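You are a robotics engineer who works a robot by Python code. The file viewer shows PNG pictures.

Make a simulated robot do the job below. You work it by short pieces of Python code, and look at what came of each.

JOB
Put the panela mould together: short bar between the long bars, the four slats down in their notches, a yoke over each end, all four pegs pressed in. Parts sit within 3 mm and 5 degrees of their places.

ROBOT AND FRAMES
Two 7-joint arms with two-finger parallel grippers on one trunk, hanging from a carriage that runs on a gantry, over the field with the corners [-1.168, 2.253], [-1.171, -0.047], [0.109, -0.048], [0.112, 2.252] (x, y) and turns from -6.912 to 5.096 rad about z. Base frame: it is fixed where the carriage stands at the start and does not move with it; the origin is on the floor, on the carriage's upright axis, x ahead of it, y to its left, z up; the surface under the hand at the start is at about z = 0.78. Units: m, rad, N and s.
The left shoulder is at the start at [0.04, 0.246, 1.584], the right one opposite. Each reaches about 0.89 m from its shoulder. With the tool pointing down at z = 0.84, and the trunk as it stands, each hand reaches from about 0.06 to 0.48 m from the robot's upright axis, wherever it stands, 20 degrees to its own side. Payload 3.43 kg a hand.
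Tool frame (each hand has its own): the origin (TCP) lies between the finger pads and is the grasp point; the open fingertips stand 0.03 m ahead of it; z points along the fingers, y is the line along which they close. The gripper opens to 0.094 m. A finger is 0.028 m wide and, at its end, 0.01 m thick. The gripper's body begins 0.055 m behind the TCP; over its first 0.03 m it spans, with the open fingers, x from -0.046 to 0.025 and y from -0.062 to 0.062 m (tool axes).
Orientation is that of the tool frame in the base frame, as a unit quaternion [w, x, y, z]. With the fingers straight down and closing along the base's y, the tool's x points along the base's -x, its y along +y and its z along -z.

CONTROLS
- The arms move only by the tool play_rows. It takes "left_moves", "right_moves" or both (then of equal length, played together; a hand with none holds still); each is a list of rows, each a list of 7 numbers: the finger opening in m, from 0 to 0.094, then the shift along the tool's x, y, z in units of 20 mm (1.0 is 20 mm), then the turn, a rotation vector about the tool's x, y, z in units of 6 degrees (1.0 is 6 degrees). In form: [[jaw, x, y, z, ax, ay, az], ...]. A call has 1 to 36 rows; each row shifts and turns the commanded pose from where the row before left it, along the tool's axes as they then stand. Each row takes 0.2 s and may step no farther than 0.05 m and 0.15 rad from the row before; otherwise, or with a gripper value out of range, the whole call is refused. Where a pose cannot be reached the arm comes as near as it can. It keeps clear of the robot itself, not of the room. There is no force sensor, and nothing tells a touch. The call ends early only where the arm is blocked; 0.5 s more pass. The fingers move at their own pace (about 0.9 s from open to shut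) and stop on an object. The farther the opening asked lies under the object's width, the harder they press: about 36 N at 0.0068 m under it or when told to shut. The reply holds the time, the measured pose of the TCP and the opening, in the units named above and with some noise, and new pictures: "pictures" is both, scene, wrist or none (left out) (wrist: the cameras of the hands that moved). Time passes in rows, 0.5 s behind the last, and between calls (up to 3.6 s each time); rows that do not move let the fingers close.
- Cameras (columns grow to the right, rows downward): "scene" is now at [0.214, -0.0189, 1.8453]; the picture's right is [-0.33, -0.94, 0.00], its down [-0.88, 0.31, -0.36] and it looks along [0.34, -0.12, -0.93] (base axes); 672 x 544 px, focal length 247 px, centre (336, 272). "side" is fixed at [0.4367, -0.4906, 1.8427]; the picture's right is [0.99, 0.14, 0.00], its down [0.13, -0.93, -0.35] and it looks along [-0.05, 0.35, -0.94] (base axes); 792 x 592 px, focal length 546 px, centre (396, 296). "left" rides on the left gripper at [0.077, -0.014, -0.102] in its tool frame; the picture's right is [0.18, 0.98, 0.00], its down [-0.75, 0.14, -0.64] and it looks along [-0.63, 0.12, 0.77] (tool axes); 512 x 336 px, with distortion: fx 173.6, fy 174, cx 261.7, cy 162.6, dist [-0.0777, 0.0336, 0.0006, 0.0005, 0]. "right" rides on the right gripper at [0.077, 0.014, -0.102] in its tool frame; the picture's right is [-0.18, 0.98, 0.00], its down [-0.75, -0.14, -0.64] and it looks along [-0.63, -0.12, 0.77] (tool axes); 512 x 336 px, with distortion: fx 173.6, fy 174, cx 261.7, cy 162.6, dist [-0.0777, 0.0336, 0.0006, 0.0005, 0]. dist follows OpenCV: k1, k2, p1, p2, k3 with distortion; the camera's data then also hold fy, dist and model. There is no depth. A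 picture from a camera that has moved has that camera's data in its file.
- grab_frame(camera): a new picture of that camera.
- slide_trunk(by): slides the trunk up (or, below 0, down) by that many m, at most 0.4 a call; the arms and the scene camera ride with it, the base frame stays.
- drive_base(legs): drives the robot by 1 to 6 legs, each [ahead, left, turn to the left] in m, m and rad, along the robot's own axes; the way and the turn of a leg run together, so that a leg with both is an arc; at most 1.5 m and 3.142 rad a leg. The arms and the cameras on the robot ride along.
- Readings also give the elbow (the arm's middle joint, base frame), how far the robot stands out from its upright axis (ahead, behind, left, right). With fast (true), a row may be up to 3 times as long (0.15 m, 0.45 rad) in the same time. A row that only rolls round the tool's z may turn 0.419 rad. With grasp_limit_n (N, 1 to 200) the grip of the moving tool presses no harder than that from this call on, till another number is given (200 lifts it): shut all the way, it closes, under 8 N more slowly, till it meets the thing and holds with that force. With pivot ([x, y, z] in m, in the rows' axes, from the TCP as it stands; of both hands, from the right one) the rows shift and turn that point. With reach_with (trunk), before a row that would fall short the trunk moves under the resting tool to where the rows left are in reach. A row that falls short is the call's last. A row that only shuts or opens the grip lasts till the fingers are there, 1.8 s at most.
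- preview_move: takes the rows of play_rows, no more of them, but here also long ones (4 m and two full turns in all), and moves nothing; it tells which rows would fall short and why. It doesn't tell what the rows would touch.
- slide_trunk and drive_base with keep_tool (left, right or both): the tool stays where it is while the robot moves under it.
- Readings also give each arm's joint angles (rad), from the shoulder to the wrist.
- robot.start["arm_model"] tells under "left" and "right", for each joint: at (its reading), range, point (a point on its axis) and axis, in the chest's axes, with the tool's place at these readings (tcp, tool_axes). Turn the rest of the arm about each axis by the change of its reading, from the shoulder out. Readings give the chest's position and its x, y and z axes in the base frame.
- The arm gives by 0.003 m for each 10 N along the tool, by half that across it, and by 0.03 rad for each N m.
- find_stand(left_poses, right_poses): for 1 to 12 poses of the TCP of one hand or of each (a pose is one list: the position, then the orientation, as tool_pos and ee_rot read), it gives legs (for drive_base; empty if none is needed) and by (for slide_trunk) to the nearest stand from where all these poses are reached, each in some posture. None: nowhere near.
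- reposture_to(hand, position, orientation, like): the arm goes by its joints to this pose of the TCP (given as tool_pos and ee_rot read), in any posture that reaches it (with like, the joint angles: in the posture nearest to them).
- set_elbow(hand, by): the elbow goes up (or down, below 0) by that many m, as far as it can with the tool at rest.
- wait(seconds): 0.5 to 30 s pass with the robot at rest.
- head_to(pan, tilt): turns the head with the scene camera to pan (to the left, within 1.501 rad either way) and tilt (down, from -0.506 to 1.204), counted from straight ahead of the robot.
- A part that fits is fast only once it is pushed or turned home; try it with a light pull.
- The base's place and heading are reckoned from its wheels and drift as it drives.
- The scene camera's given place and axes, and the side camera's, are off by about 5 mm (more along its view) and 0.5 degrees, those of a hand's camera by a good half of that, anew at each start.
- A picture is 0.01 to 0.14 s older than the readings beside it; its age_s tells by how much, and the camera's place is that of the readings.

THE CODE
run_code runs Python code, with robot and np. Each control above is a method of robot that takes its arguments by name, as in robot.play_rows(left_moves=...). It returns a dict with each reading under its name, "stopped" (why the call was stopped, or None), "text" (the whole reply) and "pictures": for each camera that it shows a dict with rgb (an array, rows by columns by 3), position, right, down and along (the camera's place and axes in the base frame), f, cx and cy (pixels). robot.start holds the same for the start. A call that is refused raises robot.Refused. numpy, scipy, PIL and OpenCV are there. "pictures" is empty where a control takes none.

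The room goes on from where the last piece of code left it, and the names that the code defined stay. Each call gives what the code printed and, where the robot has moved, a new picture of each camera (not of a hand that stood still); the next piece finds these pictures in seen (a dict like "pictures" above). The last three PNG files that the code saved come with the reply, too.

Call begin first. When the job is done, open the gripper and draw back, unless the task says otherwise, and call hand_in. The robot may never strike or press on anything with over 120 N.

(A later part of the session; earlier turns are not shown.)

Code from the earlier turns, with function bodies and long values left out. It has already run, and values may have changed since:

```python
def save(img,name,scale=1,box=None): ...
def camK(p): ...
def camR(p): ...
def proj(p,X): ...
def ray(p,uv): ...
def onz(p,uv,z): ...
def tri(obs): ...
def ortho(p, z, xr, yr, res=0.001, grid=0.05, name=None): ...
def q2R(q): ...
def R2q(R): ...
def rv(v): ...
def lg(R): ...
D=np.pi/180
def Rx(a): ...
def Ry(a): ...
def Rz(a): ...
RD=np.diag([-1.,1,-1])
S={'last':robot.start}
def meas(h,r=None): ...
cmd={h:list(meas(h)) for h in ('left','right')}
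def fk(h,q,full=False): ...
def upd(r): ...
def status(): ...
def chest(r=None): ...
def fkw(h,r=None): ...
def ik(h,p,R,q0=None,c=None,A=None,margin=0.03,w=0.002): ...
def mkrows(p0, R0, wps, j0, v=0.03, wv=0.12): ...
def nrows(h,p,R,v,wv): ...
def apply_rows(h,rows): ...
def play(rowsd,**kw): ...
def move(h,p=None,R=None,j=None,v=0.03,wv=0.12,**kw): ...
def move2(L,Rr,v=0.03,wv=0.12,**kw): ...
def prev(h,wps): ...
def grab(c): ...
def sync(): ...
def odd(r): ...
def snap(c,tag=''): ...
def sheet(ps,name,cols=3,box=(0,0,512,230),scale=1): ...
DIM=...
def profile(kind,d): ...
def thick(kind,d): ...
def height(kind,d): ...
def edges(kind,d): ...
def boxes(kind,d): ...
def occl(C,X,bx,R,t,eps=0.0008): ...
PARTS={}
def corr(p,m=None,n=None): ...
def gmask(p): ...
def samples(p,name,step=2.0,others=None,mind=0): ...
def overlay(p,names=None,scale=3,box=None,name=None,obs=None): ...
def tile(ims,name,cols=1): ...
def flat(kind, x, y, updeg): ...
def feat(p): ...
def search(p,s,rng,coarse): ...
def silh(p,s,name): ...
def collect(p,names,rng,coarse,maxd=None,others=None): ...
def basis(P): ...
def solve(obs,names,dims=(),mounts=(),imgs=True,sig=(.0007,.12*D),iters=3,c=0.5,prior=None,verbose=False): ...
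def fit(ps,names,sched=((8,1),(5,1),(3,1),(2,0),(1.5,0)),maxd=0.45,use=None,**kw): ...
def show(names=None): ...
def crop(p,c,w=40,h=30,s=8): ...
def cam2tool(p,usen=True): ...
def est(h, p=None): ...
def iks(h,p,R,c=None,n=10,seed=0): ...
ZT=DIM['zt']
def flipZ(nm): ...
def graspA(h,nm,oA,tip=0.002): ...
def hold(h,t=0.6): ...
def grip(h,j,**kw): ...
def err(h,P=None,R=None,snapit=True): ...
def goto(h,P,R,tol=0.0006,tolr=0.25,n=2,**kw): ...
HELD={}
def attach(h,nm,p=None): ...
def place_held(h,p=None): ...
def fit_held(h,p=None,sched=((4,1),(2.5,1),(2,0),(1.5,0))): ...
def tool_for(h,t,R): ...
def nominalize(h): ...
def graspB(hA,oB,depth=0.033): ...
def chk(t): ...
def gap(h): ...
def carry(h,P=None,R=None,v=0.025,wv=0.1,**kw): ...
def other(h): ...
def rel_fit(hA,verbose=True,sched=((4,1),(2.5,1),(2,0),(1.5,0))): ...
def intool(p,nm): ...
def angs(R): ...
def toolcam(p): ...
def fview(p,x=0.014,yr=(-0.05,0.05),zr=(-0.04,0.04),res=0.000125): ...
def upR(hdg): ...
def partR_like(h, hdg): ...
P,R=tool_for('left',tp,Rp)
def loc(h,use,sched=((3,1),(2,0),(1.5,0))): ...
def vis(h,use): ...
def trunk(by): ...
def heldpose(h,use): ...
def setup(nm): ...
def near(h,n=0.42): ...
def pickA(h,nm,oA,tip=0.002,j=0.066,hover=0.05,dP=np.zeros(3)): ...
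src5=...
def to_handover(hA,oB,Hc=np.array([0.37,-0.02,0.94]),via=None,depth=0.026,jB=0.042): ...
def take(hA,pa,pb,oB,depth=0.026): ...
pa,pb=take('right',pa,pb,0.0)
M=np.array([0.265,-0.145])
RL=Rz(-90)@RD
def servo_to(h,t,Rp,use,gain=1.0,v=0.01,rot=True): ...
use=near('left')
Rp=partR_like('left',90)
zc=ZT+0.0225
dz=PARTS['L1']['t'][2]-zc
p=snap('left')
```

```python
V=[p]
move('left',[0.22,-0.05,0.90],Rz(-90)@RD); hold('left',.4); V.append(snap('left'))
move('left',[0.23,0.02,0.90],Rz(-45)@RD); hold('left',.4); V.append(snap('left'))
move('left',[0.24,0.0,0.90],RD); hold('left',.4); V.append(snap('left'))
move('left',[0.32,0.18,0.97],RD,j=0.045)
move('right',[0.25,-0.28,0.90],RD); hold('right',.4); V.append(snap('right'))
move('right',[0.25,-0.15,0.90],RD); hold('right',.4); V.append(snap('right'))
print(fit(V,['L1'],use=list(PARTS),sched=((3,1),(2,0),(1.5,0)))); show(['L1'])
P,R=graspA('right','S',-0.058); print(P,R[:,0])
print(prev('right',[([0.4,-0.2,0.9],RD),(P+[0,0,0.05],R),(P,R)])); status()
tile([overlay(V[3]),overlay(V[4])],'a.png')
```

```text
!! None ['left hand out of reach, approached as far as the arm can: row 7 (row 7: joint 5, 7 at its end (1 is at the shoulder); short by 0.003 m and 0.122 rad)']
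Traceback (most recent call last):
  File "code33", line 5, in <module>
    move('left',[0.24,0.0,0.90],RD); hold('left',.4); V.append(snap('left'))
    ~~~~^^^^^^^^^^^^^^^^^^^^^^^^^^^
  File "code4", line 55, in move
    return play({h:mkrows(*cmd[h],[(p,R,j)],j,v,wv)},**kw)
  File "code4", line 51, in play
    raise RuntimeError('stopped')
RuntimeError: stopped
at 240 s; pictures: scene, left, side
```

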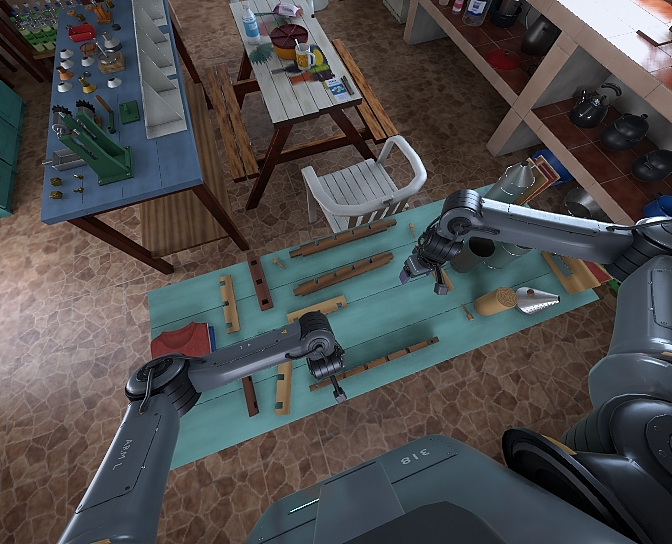

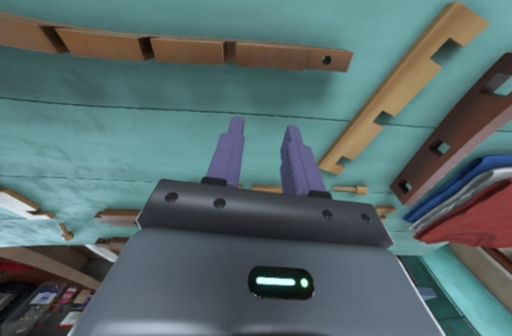

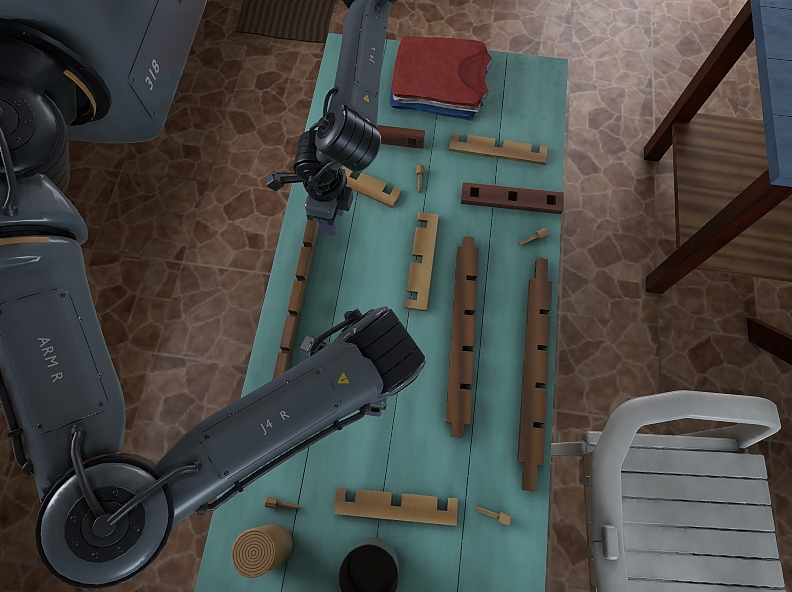

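```python
def play(rowsd,check=True,**kw):
    n=len(next(iter(rowsd.values())))
    for i in range(0,n,36):
        a={h+'_moves':rw[i:i+36] for h,rw in rowsd.items()}
        if check and any(np.abs(np.array(rw)[:,1:]).sum()>0.25 for rw in a.values()):
            t=robot.preview_move(**a)['text']
            if 'every row is in reach' not in t: raise RuntimeError('preview: '+t)
        r=upd(robot.play_rows(**a,**kw))
        for h,rw in rowsd.items(): apply_rows(h,rw[i:i+36])
        o=odd(r)
        if o or r['stopped']:
            print('!!',r['stopped'],o)
            if r['stopped'] or any('reach' in l or 'block' in l or 'short' in l for l in o):
                for h in rowsd: cmd[h]=list(meas(h))
                raise RuntimeError('stopped')
    return r
def elbow(h,by):
    r=upd(robot.set_elbow(hand=h,by=by)); print(h,'elbow',r[h+'_elbow'],np.array(r[h+'_joint angles']),odd(r)); return r
status(); print(S['last']['left_elbow'],S['last']['right_elbow'])
move('left',[0.30,0.12,0.92],Rz(-15)@RD); elbow('left',-0.2); status()
```

```text
left p [0.2372 0.0016 0.8994] dp mm [0. 0. 0.] dR deg [0. 0. 0.] gap 0.0356 q [ 0.822  0.202 -1.67   1.763 -1.461 -0.768  3.012]
right p [ 0.3803 -0.3294  1.0038] dp mm [0.3 0.6 3.8] dR deg [-0.23  0.   -0.34] gap 0.0704 q [ 1.063  1.112 -1.445  1.957 -1.339 -0.328  2.367]
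chest [0.0002, 0.0002, 1.4222] base [-0.0006, 0.0014, -0.002] t 240.2 stopped None
[0.2873, 0.2836, 1.19] [0.1961, -0.5355, 1.34]
left elbow [0.2642, 0.4037, 1.218] [ 0.813  0.574 -1.482  1.911 -1.44  -0.705  2.567] ['left hand out of reach, approached as far as the arm can: row 1']
left p [0.3006 0.1207 0.9196] dp mm [ 0.6  0.7 -0.4] dR deg [-0.13 -0.1  -0.06] gap 0.0356 q [ 0.813  0.574 -1.482  1.911 -1.44  -0.705  2.567]
right p [ 0.3796 -0.3292  1.0034] dp mm [-0.4  0.8  3.4] dR deg [-0.23  0.   -0.23] gap 0.0704 q [ 1.065  1.114 -1.445  1.958 -1.34  -0.328  2.368]
chest [-0.0001, -0.0004, 1.422] base [-0.0006, 0.0014, -0.002] t 242.8 stopped None
at 243 s; pictures: scene, left, side
```

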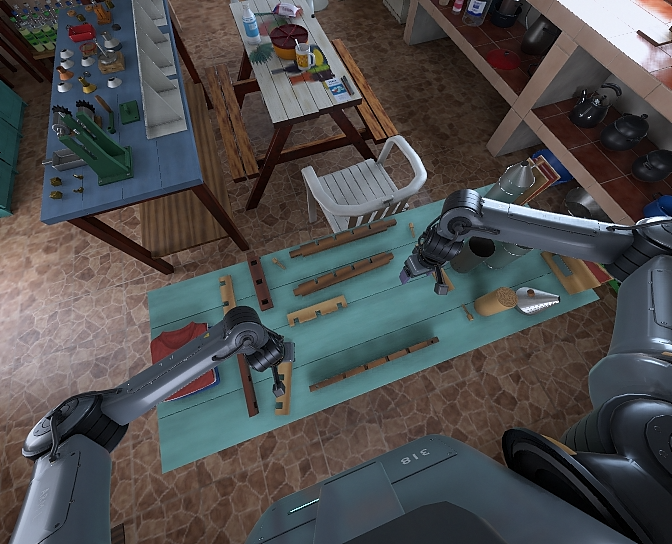

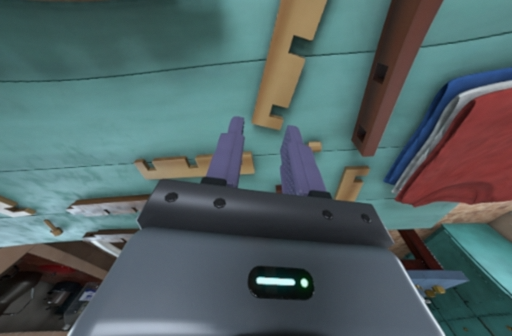

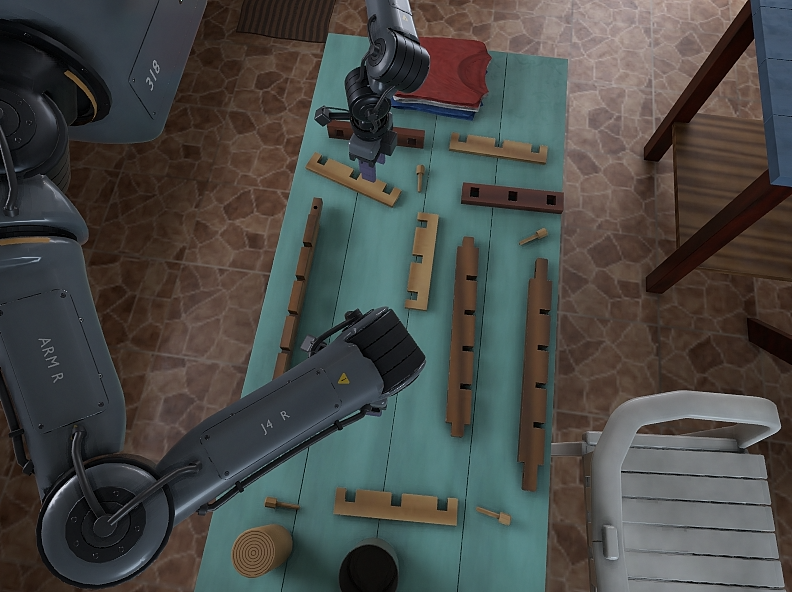

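```python
V.append(snap('left'))
move('left',[0.34,0.18,0.95],Rz(-15)@RD,j=0.045)
move('right',[0.27,-0.28,0.90],Rz(15)@RD); hold('right',.4); V.append(snap('right'))
move('right',[0.26,-0.15,0.90],Rz(30)@RD); hold('right',.4); V.append(snap('right'))
print(fit(V,['L1'],use=list(PARTS),sched=((3,1),(2,0),(1.5,0)))); show(['L1'])
P,R=graspA('right','S',-0.058); print(P,R[:,0])
print(prev('right',[([0.45,-0.2,0.9],RD),(P+[0,0,0.05],R),(P,R)])); status()
print(ik('right',P+[0,0,0.12],R,[0.3,0,0,1.4,0,-1.7,1.5]),ik('right',P,R,[0.3,0,0,1.4,0,-1.7,1.5]))
tile([overlay(V[-2]),overlay(V[-1])],'a.png')
```

```text
(4541, np.float64(0.1533564319441782))
L1 up t [ 182.6 -145.7  802.6] X hdg 90.19 Xz 0.00 Yz 0.00 Zz 90.00
[ 0.5237 -0.2199  0.8122] [-0.0427  0.9991  0.    ]
every row is in reach
left p [0.3416 0.1803 0.9495] dp mm [ 1.6  0.3 -0.5] dR deg [-0.13 -0.1  -0.06] gap 0.0447 q [ 1.093  0.735 -1.686  1.967 -1.285 -0.494  2.489]
right p [ 0.2583 -0.1482  0.8993] dp mm [-1.7  1.8 -0.7] dR deg [ 0.03 -0.11 -0.09] gap 0.0704 q [ 0.843  0.674 -1.656  2.004 -1.274 -0.738  2.29 ]
chest [-0.0006, -0.0002, 1.4201] base [-0.0006, 0.0014, -0.002] t 247.9 stopped None
(array([ 0.2774, -0.0129, -0.0606,  1.4328,  0.0297, -1.7105,  1.5607]), np.float64(3.201568124827741e-06)) (array([ 0.327 , -0.0246, -0.0484,  1.0291,  0.0364, -1.3566,  1.5464]), np.float64(1.578887052128546e-05))
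at 248 s; pictures: scene, right, left, side, a.png
```

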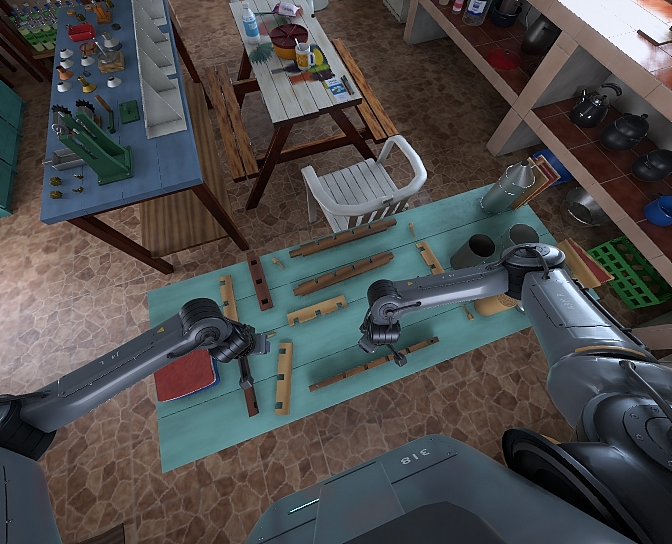

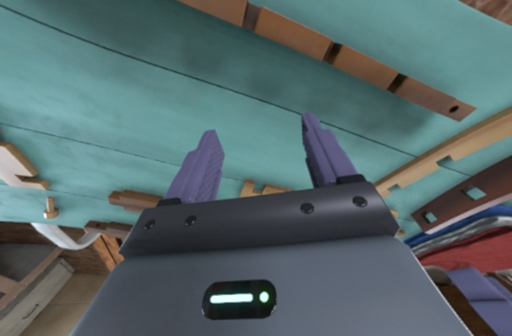

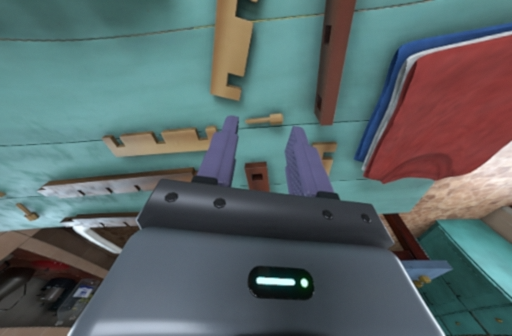

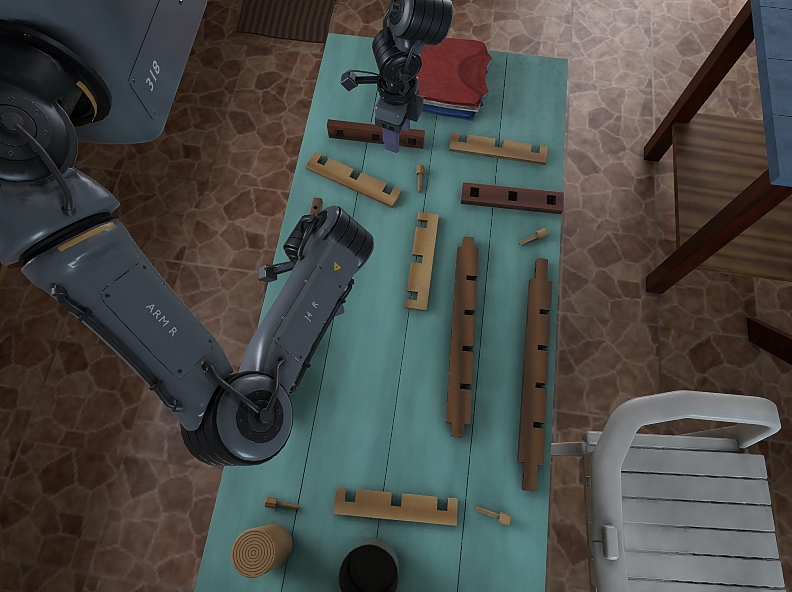

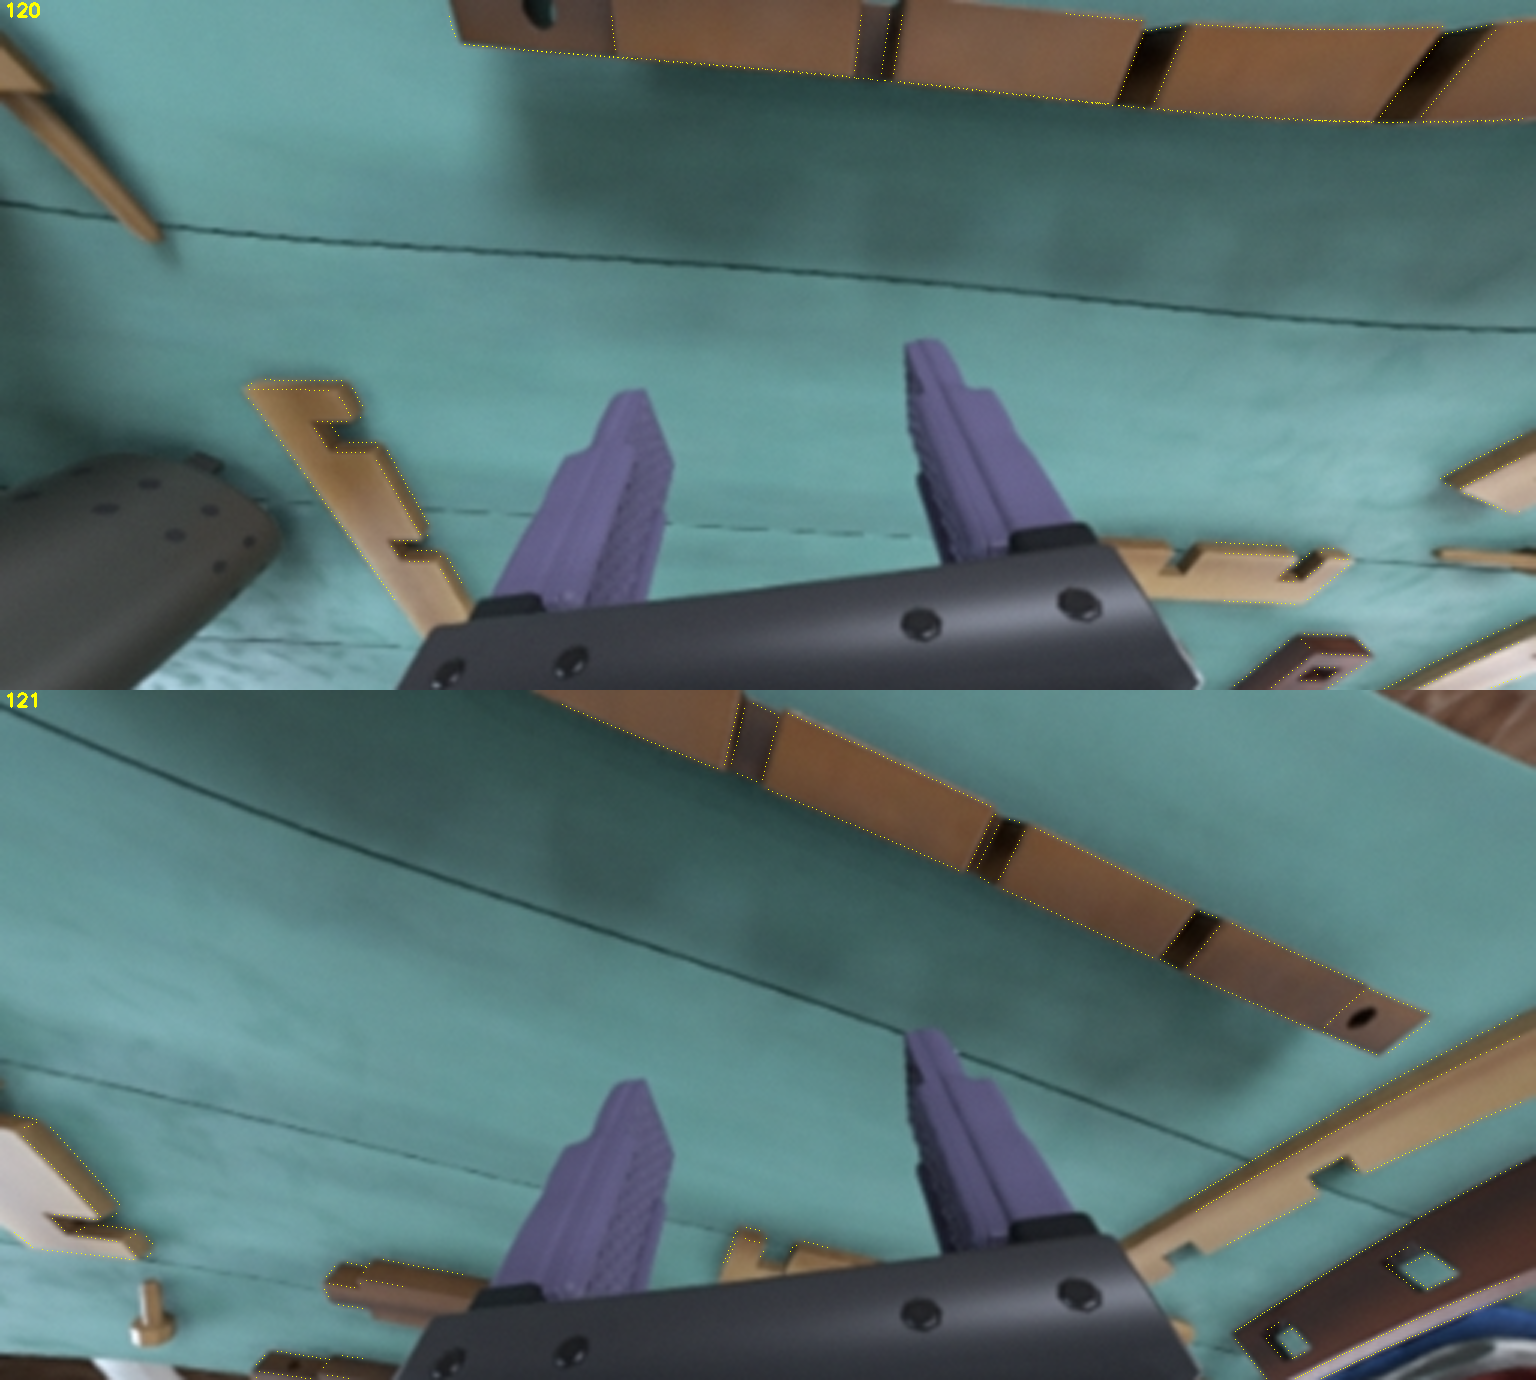

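```python
move('right',[0.45,-0.2,0.9],RD)
p,old=pickA('right','S',-0.058); status()
carry('right',cmd['right'][0]+[0,0,0.03],v=0.01); hold('right',.4); fit_held('right')
carry('right',cmd['right'][0]+[-0.02,0,0.06],v=0.015)
pa,pb=to_handover('right',0.0,via=([0.45,-0.2,0.93],RD)); status()
tile([overlay(pb,['S']),overlay(pa,['S'])],'a.png')
```

```text
S flat t [ 521.4 -161.9  788.7] X hdg 92.36 Xz 0.00 Yz 90.00 Zz 0.00
n [-0.7 -0.7  0.4] [-0.05  0.21 -0.05]
at +5mm: err [-1.   0.7  0.2] [-0.2   0.15  0.22]
down: err [-0.   0.2  0.6] [ 0.25 -0.02 -0.29]
gap 0.0441
in tool [57.7 -0.6 24.2] [-0.01 -0.25 -0.27]
held S (147, np.float64(0.12816564132175004)) t [57.1 -0.9 25.5] change [-0.6 -0.2  1.3] rot change [ 1.45 -0.76 -0.07]
left p [0.3415 0.1804 0.9495] dp mm [ 1.5  0.4 -0.5] dR deg [-0.13 -0.1  -0.06] gap 0.0447 q [ 1.091  0.735 -1.686  1.965 -1.283 -0.496  2.487]
right p [ 0.5234 -0.2195  0.8227] dp mm [-1.7  0.6  0.7] dR deg [-0.16  0.12 -0.07] gap 0.0441 q [ 0.492  0.206 -0.333  0.89  -0.93  -1.152  2.63 ]
chest [-0.0001, 0.0001, 1.4204] base [-0.0006, 0.0014, -0.002] t 259.8 stopped None
held S (148, np.float64(0.14202017058027105)) t [57.4 -0.9 25.3] change [ 0.2 -0.  -0.1] rot change [-0.2  -0.11 -0.09]
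Traceback (most recent call last):
  File "code36", line 6, in <module>
    pa,pb=to_handover('right',0.0,via=([0.45,-0.2,0.93],RD)); status()
          ~~~~~~~~~~~^^^^^^^^^^^^^^^^^^^^^^^^^^^^^^^^^^^^^^^
  File "code19", line 4, in carry
    g=gap(h); move(h,P,R,v=v,wv=wv,**kw)
              ~~~~^^^^^^^^^^^^^^^^^^^^^^
  File "code4", line 55, in move
    return play({h:mkrows(*cmd[h],[(p,R,j)],j,v,wv)},**kw)
  File "code34", line 8, in play
    if 'every row is in reach' not in t: raise RuntimeError('preview: '+t)
                                         ^^^^^^^^^^^^^^^^^^^^^^^^^^^^^^^^^
RuntimeError: preview: right hand would fall short: row 3, 4, 5, 6, 7, 8 (row 3: the arm would meet the robot's body; short by 0.014 m and 0.07 rad; another posture of the arm reaches the last pose; with reach_with the robot looks for a place from which the rows are in reach)
at 267 s; pictures: scene, right, side
```

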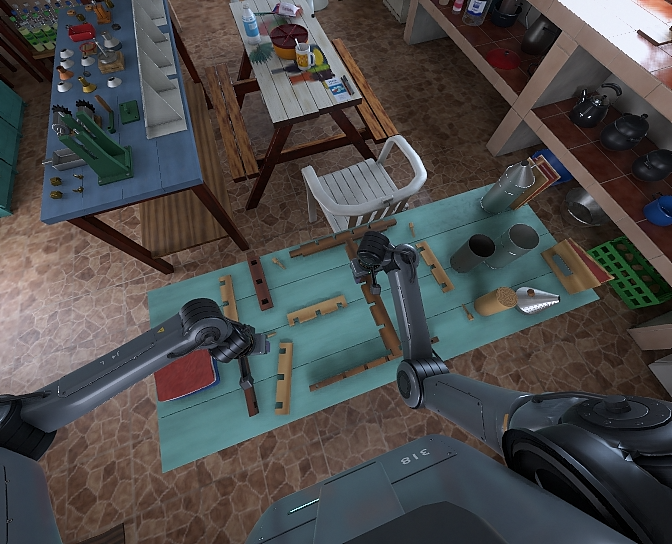

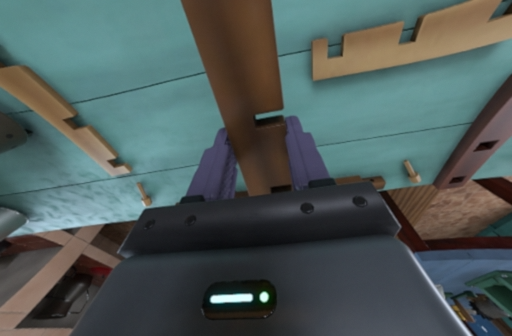

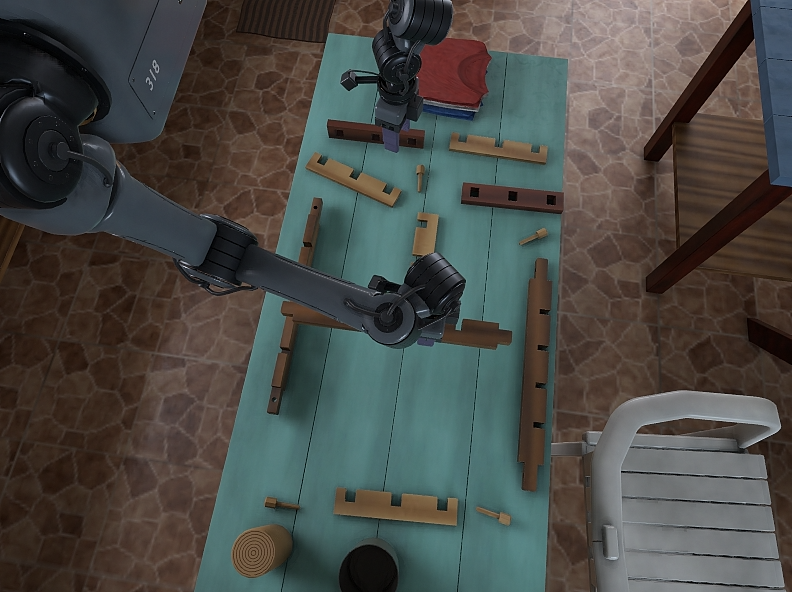

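```python
status(); print(S['last']['right_elbow'])
def trunk_keep(by):
    r=upd(robot.slide_trunk(by=float(by),keep_tool='both')); print('trunk',r['chest position'],r['stopped'],odd(r)); return r
carry('right',[0.44,-0.2,0.90],RD)
trunk_keep(0.08); status()
elbow('right',0.06); status()
```

```text
left p [0.3417 0.1804 0.9496] dp mm [ 1.7  0.4 -0.4] dR deg [-0.13 -0.1  -0.06] gap 0.0447 q [ 1.091  0.735 -1.686  1.965 -1.283 -0.496  2.487]
right p [ 0.4487 -0.1996  0.9305] dp mm [-1.3  0.4  0.5] dR deg [ 0.23 -0.23 -0.34] gap 0.0441 q [ 0.161 -0.206  0.283  1.588 -1.124 -1.833  0.862]
chest [0.0006, 0.0002, 1.4218] base [-0.0006, 0.0014, -0.002] t 266.8 stopped None
[0.1214, -0.1836, 1.0975]
trunk [-0.0004, -0.0, 1.5021] None []
left p [0.3412 0.1803 0.9488] dp mm [ 1.2  0.3 -1.2] dR deg [-0.13 -0.1  -0.06] gap 0.0447 q [ 0.972  0.677 -1.754  1.752 -1.065 -0.55   2.283]
right p [ 0.4375 -0.2007  0.9002] dp mm [-2.5 -0.7  0.2] dR deg [ 0.23 -0.11 -0.11] gap 0.0441 q [ 0.152  0.143 -0.15   1.306 -0.892 -1.356  1.009]
chest [-0.0004, -0.0, 1.5021] base [-0.0006, 0.0014, -0.002] t 269.6 stopped None
right elbow [0.2078, -0.3733, 1.232] [ 0.487  0.452 -0.831  1.223 -1.189 -0.859  1.787] []
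left p [0.3419 0.1803 0.9493] dp mm [ 1.9  0.3 -0.7] dR deg [-0.14 -0.21 -0.06] gap 0.0447 q [ 0.974  0.677 -1.754  1.754 -1.065 -0.55   2.283]
right p [ 0.4377 -0.2009  0.9004] dp mm [-2.3 -0.9  0.4] dR deg [ 0.11 -0.11 -0.11] gap 0.0441 q [ 0.487  0.452 -0.831  1.223 -1.189 -0.859  1.787]
chest [-0.0001, -0.0001, 1.5019] base [-0.0006, 0.0014, -0.002] t 271.1 stopped None
at 271 s; pictures: scene, right, side
```

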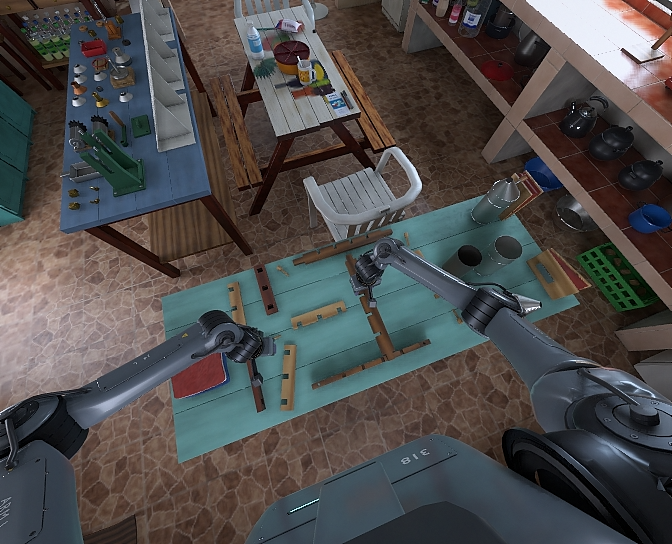

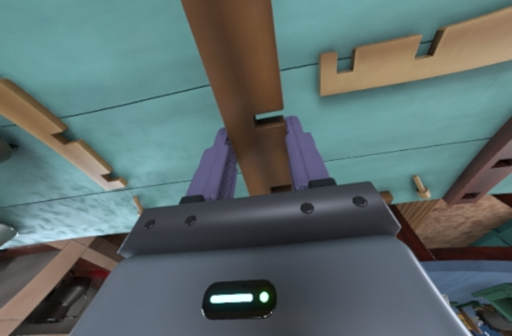

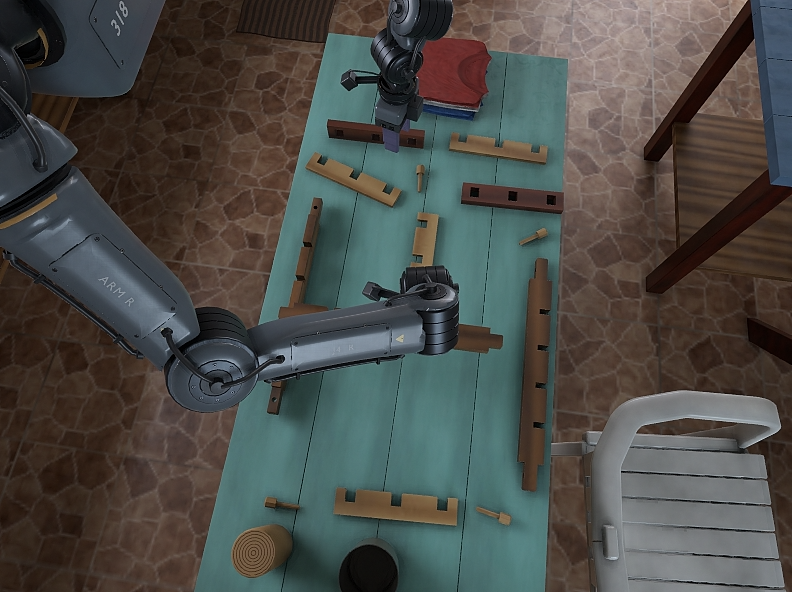

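```python
elbow('right',0.03)
pa,pb=to_handover('right',0.0); status()
tile([overlay(pb,['S']),overlay(pa,['S'])],'a.png')
t,Rr=intool(pb,'S'); assert np.abs(angs(Rr)).max()<2 and abs(t[1])<0.004
pa,pb=take('right',pa,pb,0.0)
move('right',[0.38,-0.33,1.0],Rz(20)@RD)
nominalize('left'); carry('left',[0.33,-0.02,0.93],Rz(-20)@RD)
trunk_keep(-0.07)
carry('left',[0.29,-0.08,0.91],RL); carry('left',[M[0],M[1],0.88],RL); hold('left',.4); status()
```

```text
right elbow [0.2358, -0.3924, 1.2656] [ 0.649  0.518 -1.147  1.239 -1.134 -0.665  1.962] []
two-view (308, np.float64(0.2254159631743099)) n [-0.5  1.   0.9] [ 0.5 -1.  -0.9]
right [57.7 -0.8 24.7] [-0.78 -0.3  -0.09]
left [ 0.1 -2.4 84.8] [-0.76  0.03 -1.11]
left p [0.3677 0.0421 1.0014] dp mm [-0.9  1.1 -0.8] dR deg [ 0.09 -0.32 -0.25] gap 0.0414 q [ 0.77   0.74  -1.508  1.728 -0.578 -0.031  2.173]
right p [ 0.4257 -0.0377  0.9597] dp mm [-1.7 -0.4  1.2] dR deg [ 0.03 -0.06 -0.15] gap 0.0441 q [ 0.482  0.478 -0.935  1.337 -0.946 -0.099  1.813]
chest [-0.0004, -0.0, 1.5017] base [-0.0006, 0.0014, -0.002] t 276.9 stopped None
B before [ 0.5  0.5 26.9] [ 0.16 -0.06  0.35]
gaps A,B 0.0441 0.0177
B closed [-0.1 -0.7 25.9] [ 0.17 -0.52  0.11]
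trunk [0.0007, -0.0009, 1.4337] None []
left p [ 0.2679 -0.1448  0.8799] dp mm [ 2.9  0.2 -0.1] dR deg [-0.24 -0.08  0.16] gap 0.0177 q [ 1.035 -0.307 -2.002  1.206 -1.145 -0.386  1.543]
right p [ 0.3777 -0.33    1.0007] dp mm [-2.3 -0.   0.7] dR deg [-0.02  0.11  0.04] gap 0.0705 q [ 0.74   1.061 -1.061  1.909 -1.463 -0.431  1.946]
chest [-0.0001, -0.0003, 1.4333] base [-0.0006, 0.0014, -0.002] t 295.1 stopped None
at 295 s; pictures: scene, right, left, side, a.png
```

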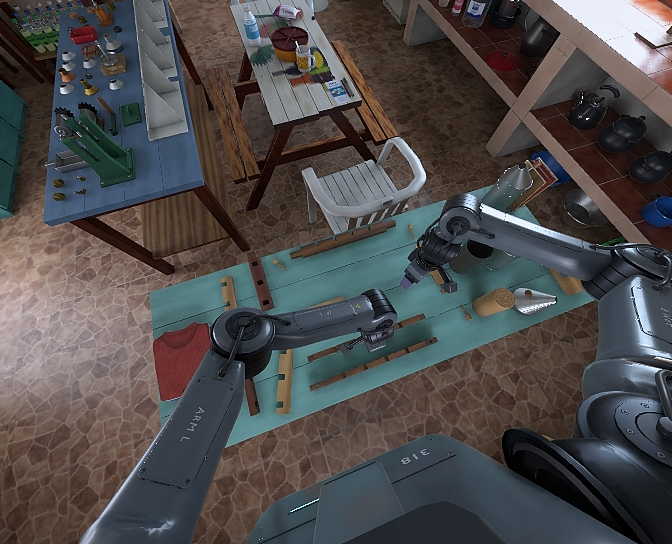

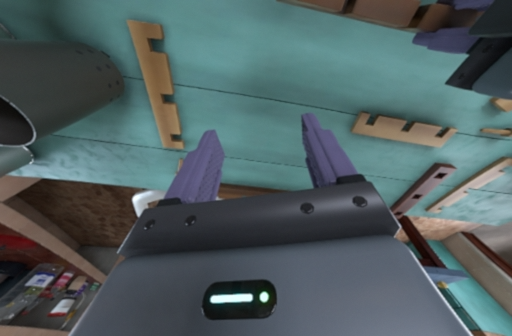

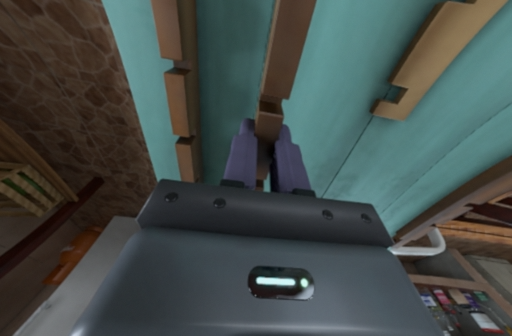

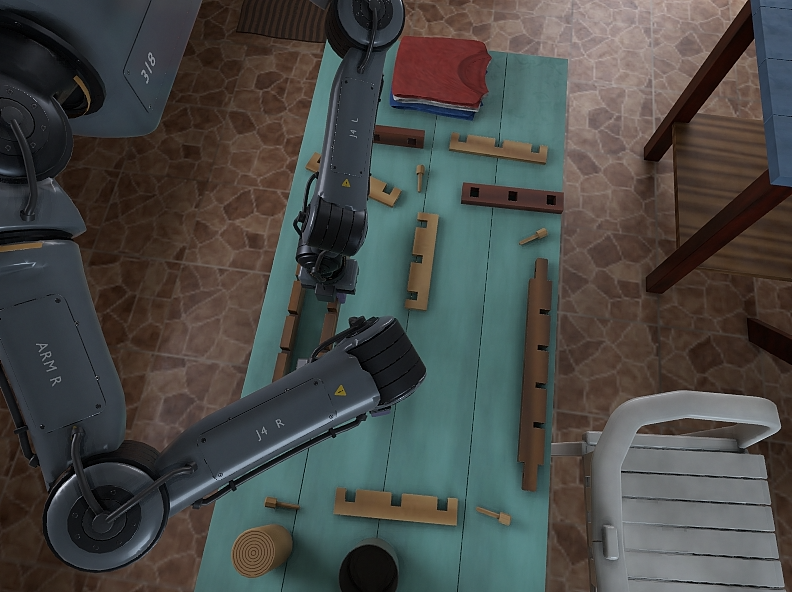

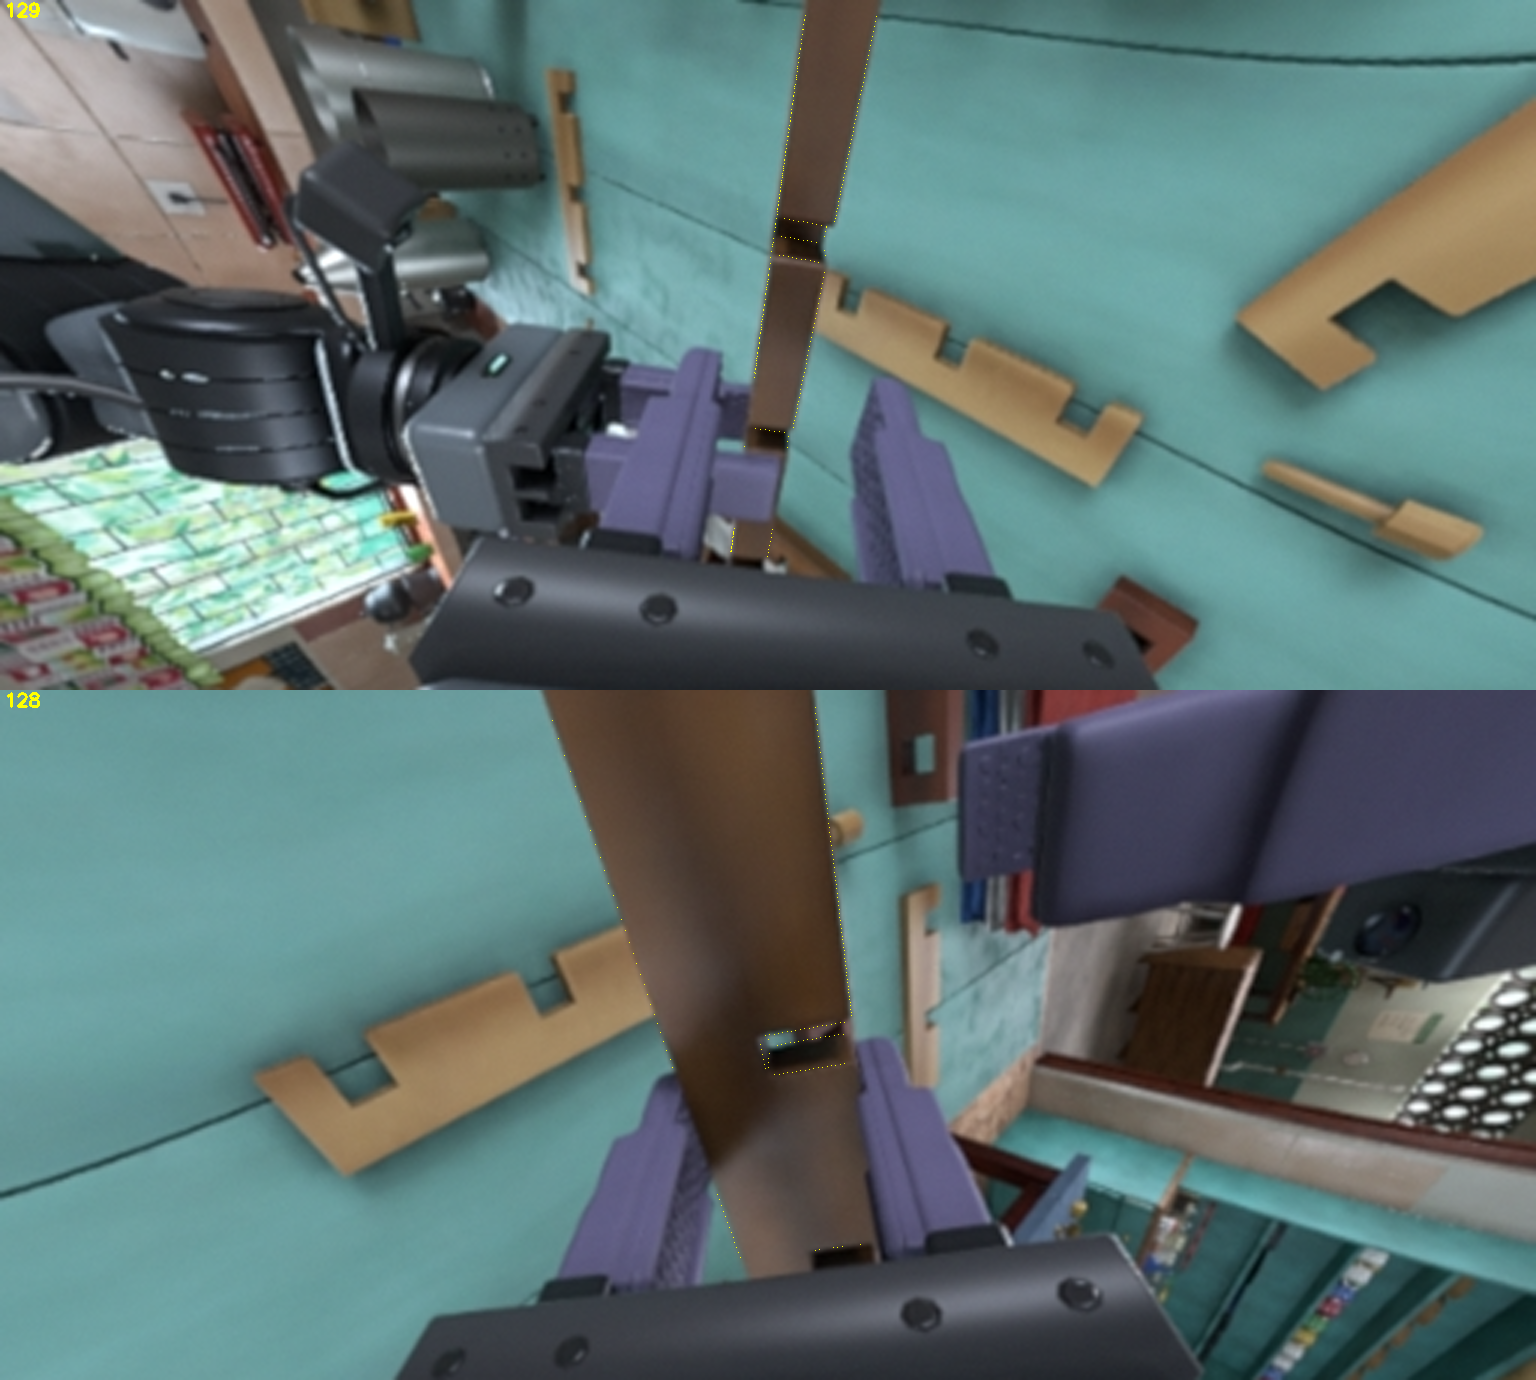

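```python
src6=r'''
def mframe():
    P=PARTS['L1']; X=P['R'][:,0]*np.sign(P['R'][1,0]); ex=np.cross(X,[0,0,1.]); return P['t']+ex*DIM['sP'],np.c_[ex,X,[0,0,1.]]
def slot(u,v):
    c,A=mframe(); return c+A@[u,v,0]
def statics(): 
    held=[H['nm'] for H in HELD.values()]; return [k for k,P in PARTS.items() if k not in held and P['mode'] in('flat','up','fixed')]
def measure(h,cams=('left','right'),sched=((3,1),(2,0),(1.5,0),(1.5,0)),maxd=0.33):
    nm=HELD[h]['nm']; ps=[snap(c) for c in cams]
    for p in ps: p['sig']=(0.002,0.3*D)
    ph=[p for p in ps if p['cam']==h][0]; place_held(h,ph)
    fit(ps,[],use=statics(),sched=((3,1),(2,0)),maxd=maxd); place_held(h,ph)
    res=fit(ps,[nm],use=statics()+[nm],sched=sched,maxd=maxd); S['ps']=ps; S['res']=res
    return ps
def perr(nm,t,Rp):
    c,A=mframe(); P=PARTS[nm]; return A.T@(P['t']-t),A.T@lg(P['R']@Rp.T)
def pe(nm,t,Rp,tag=''):
    e,w=perr(nm,t,Rp); print(tag,nm,'err mm',np.round(e*1e3,2),'deg',np.round(w/D,2)); return e,w
def nudge(h,e,w,v=0.004,pre=None):
    # take out the part's error e,w (mould axes), turning about the part's centre
    c0,A=mframe(); a=cmd[h][0]; c=a+cmd[h][1]@HELD[h]['t']; Rw=rv(-A@w)
    P=c-A@e+Rw@(a-c); R=Rw@cmd[h][1]
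    carry(h,P,R,v=v); hold(h,.4)
def target(nm,u,v,along):
    c,A=mframe(); X=PARTS[nm]['R'][:,0]; ax=A[:,along]*np.sign(A[:,along]@X); return slot(u,v),np.c_[ax,np.cross([0,0,1.],ax),[0,0,1.]]
'''
exec(src6)
move('right',[0.29,-0.33,0.93],Rz(90)@RD,j=0.094); move('right',[0.25,-0.31,0.88],Rz(90)@RD)
use=statics(); p=heldpose('left',use); tS,RS=target('S',0,0,1)
servo_to('left',tS+[0,0,0.008],RS,use); ps_=measure('left'); e,w=pe('S',tS,RS)
nudge('left',e-[0,0,0.002],w); ps_=measure('left'); e,w=pe('S',tS,RS); print(S['res'],intool(ps_[0],'S')[0]*1e3,angs(intool(ps_[0],'S')[1]))
tile([overlay(p) for p in ps_],'a.png'); status()
```

```text
S err mm [-0.37 -1.82  7.26] deg [-1.13  0.2  -0.51]
 S err mm [-1.13 -0.72  3.24] deg [-1.49 -0.09 -0.37]
(1134, np.float64(0.14937610363021608)) [-1.5749 -0.6733 26.4082] [ 0.37 -2.71  0.62]
left p [ 0.2662 -0.1458  0.8327] dp mm [ 1.2 -0.3  1.9] dR deg [-0.9  -0.06 -0.21] gap 0.0177 q [ 0.878 -0.33  -1.967  0.993 -1.101 -0.475  1.354]
right p [ 0.2485 -0.3092  0.8817] dp mm [-1.5  0.8  1.7] dR deg [-0.08  0.08 -0.32] gap 0.0942 q [ 0.613  1.134 -1.503  1.991 -0.901 -0.648  0.616]
chest [-0.0002, -0.0004, 1.433] base [-0.0006, 0.0014, -0.002] t 301.7 stopped None
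at 302 s; pictures: scene, right, left, side, a.png
```

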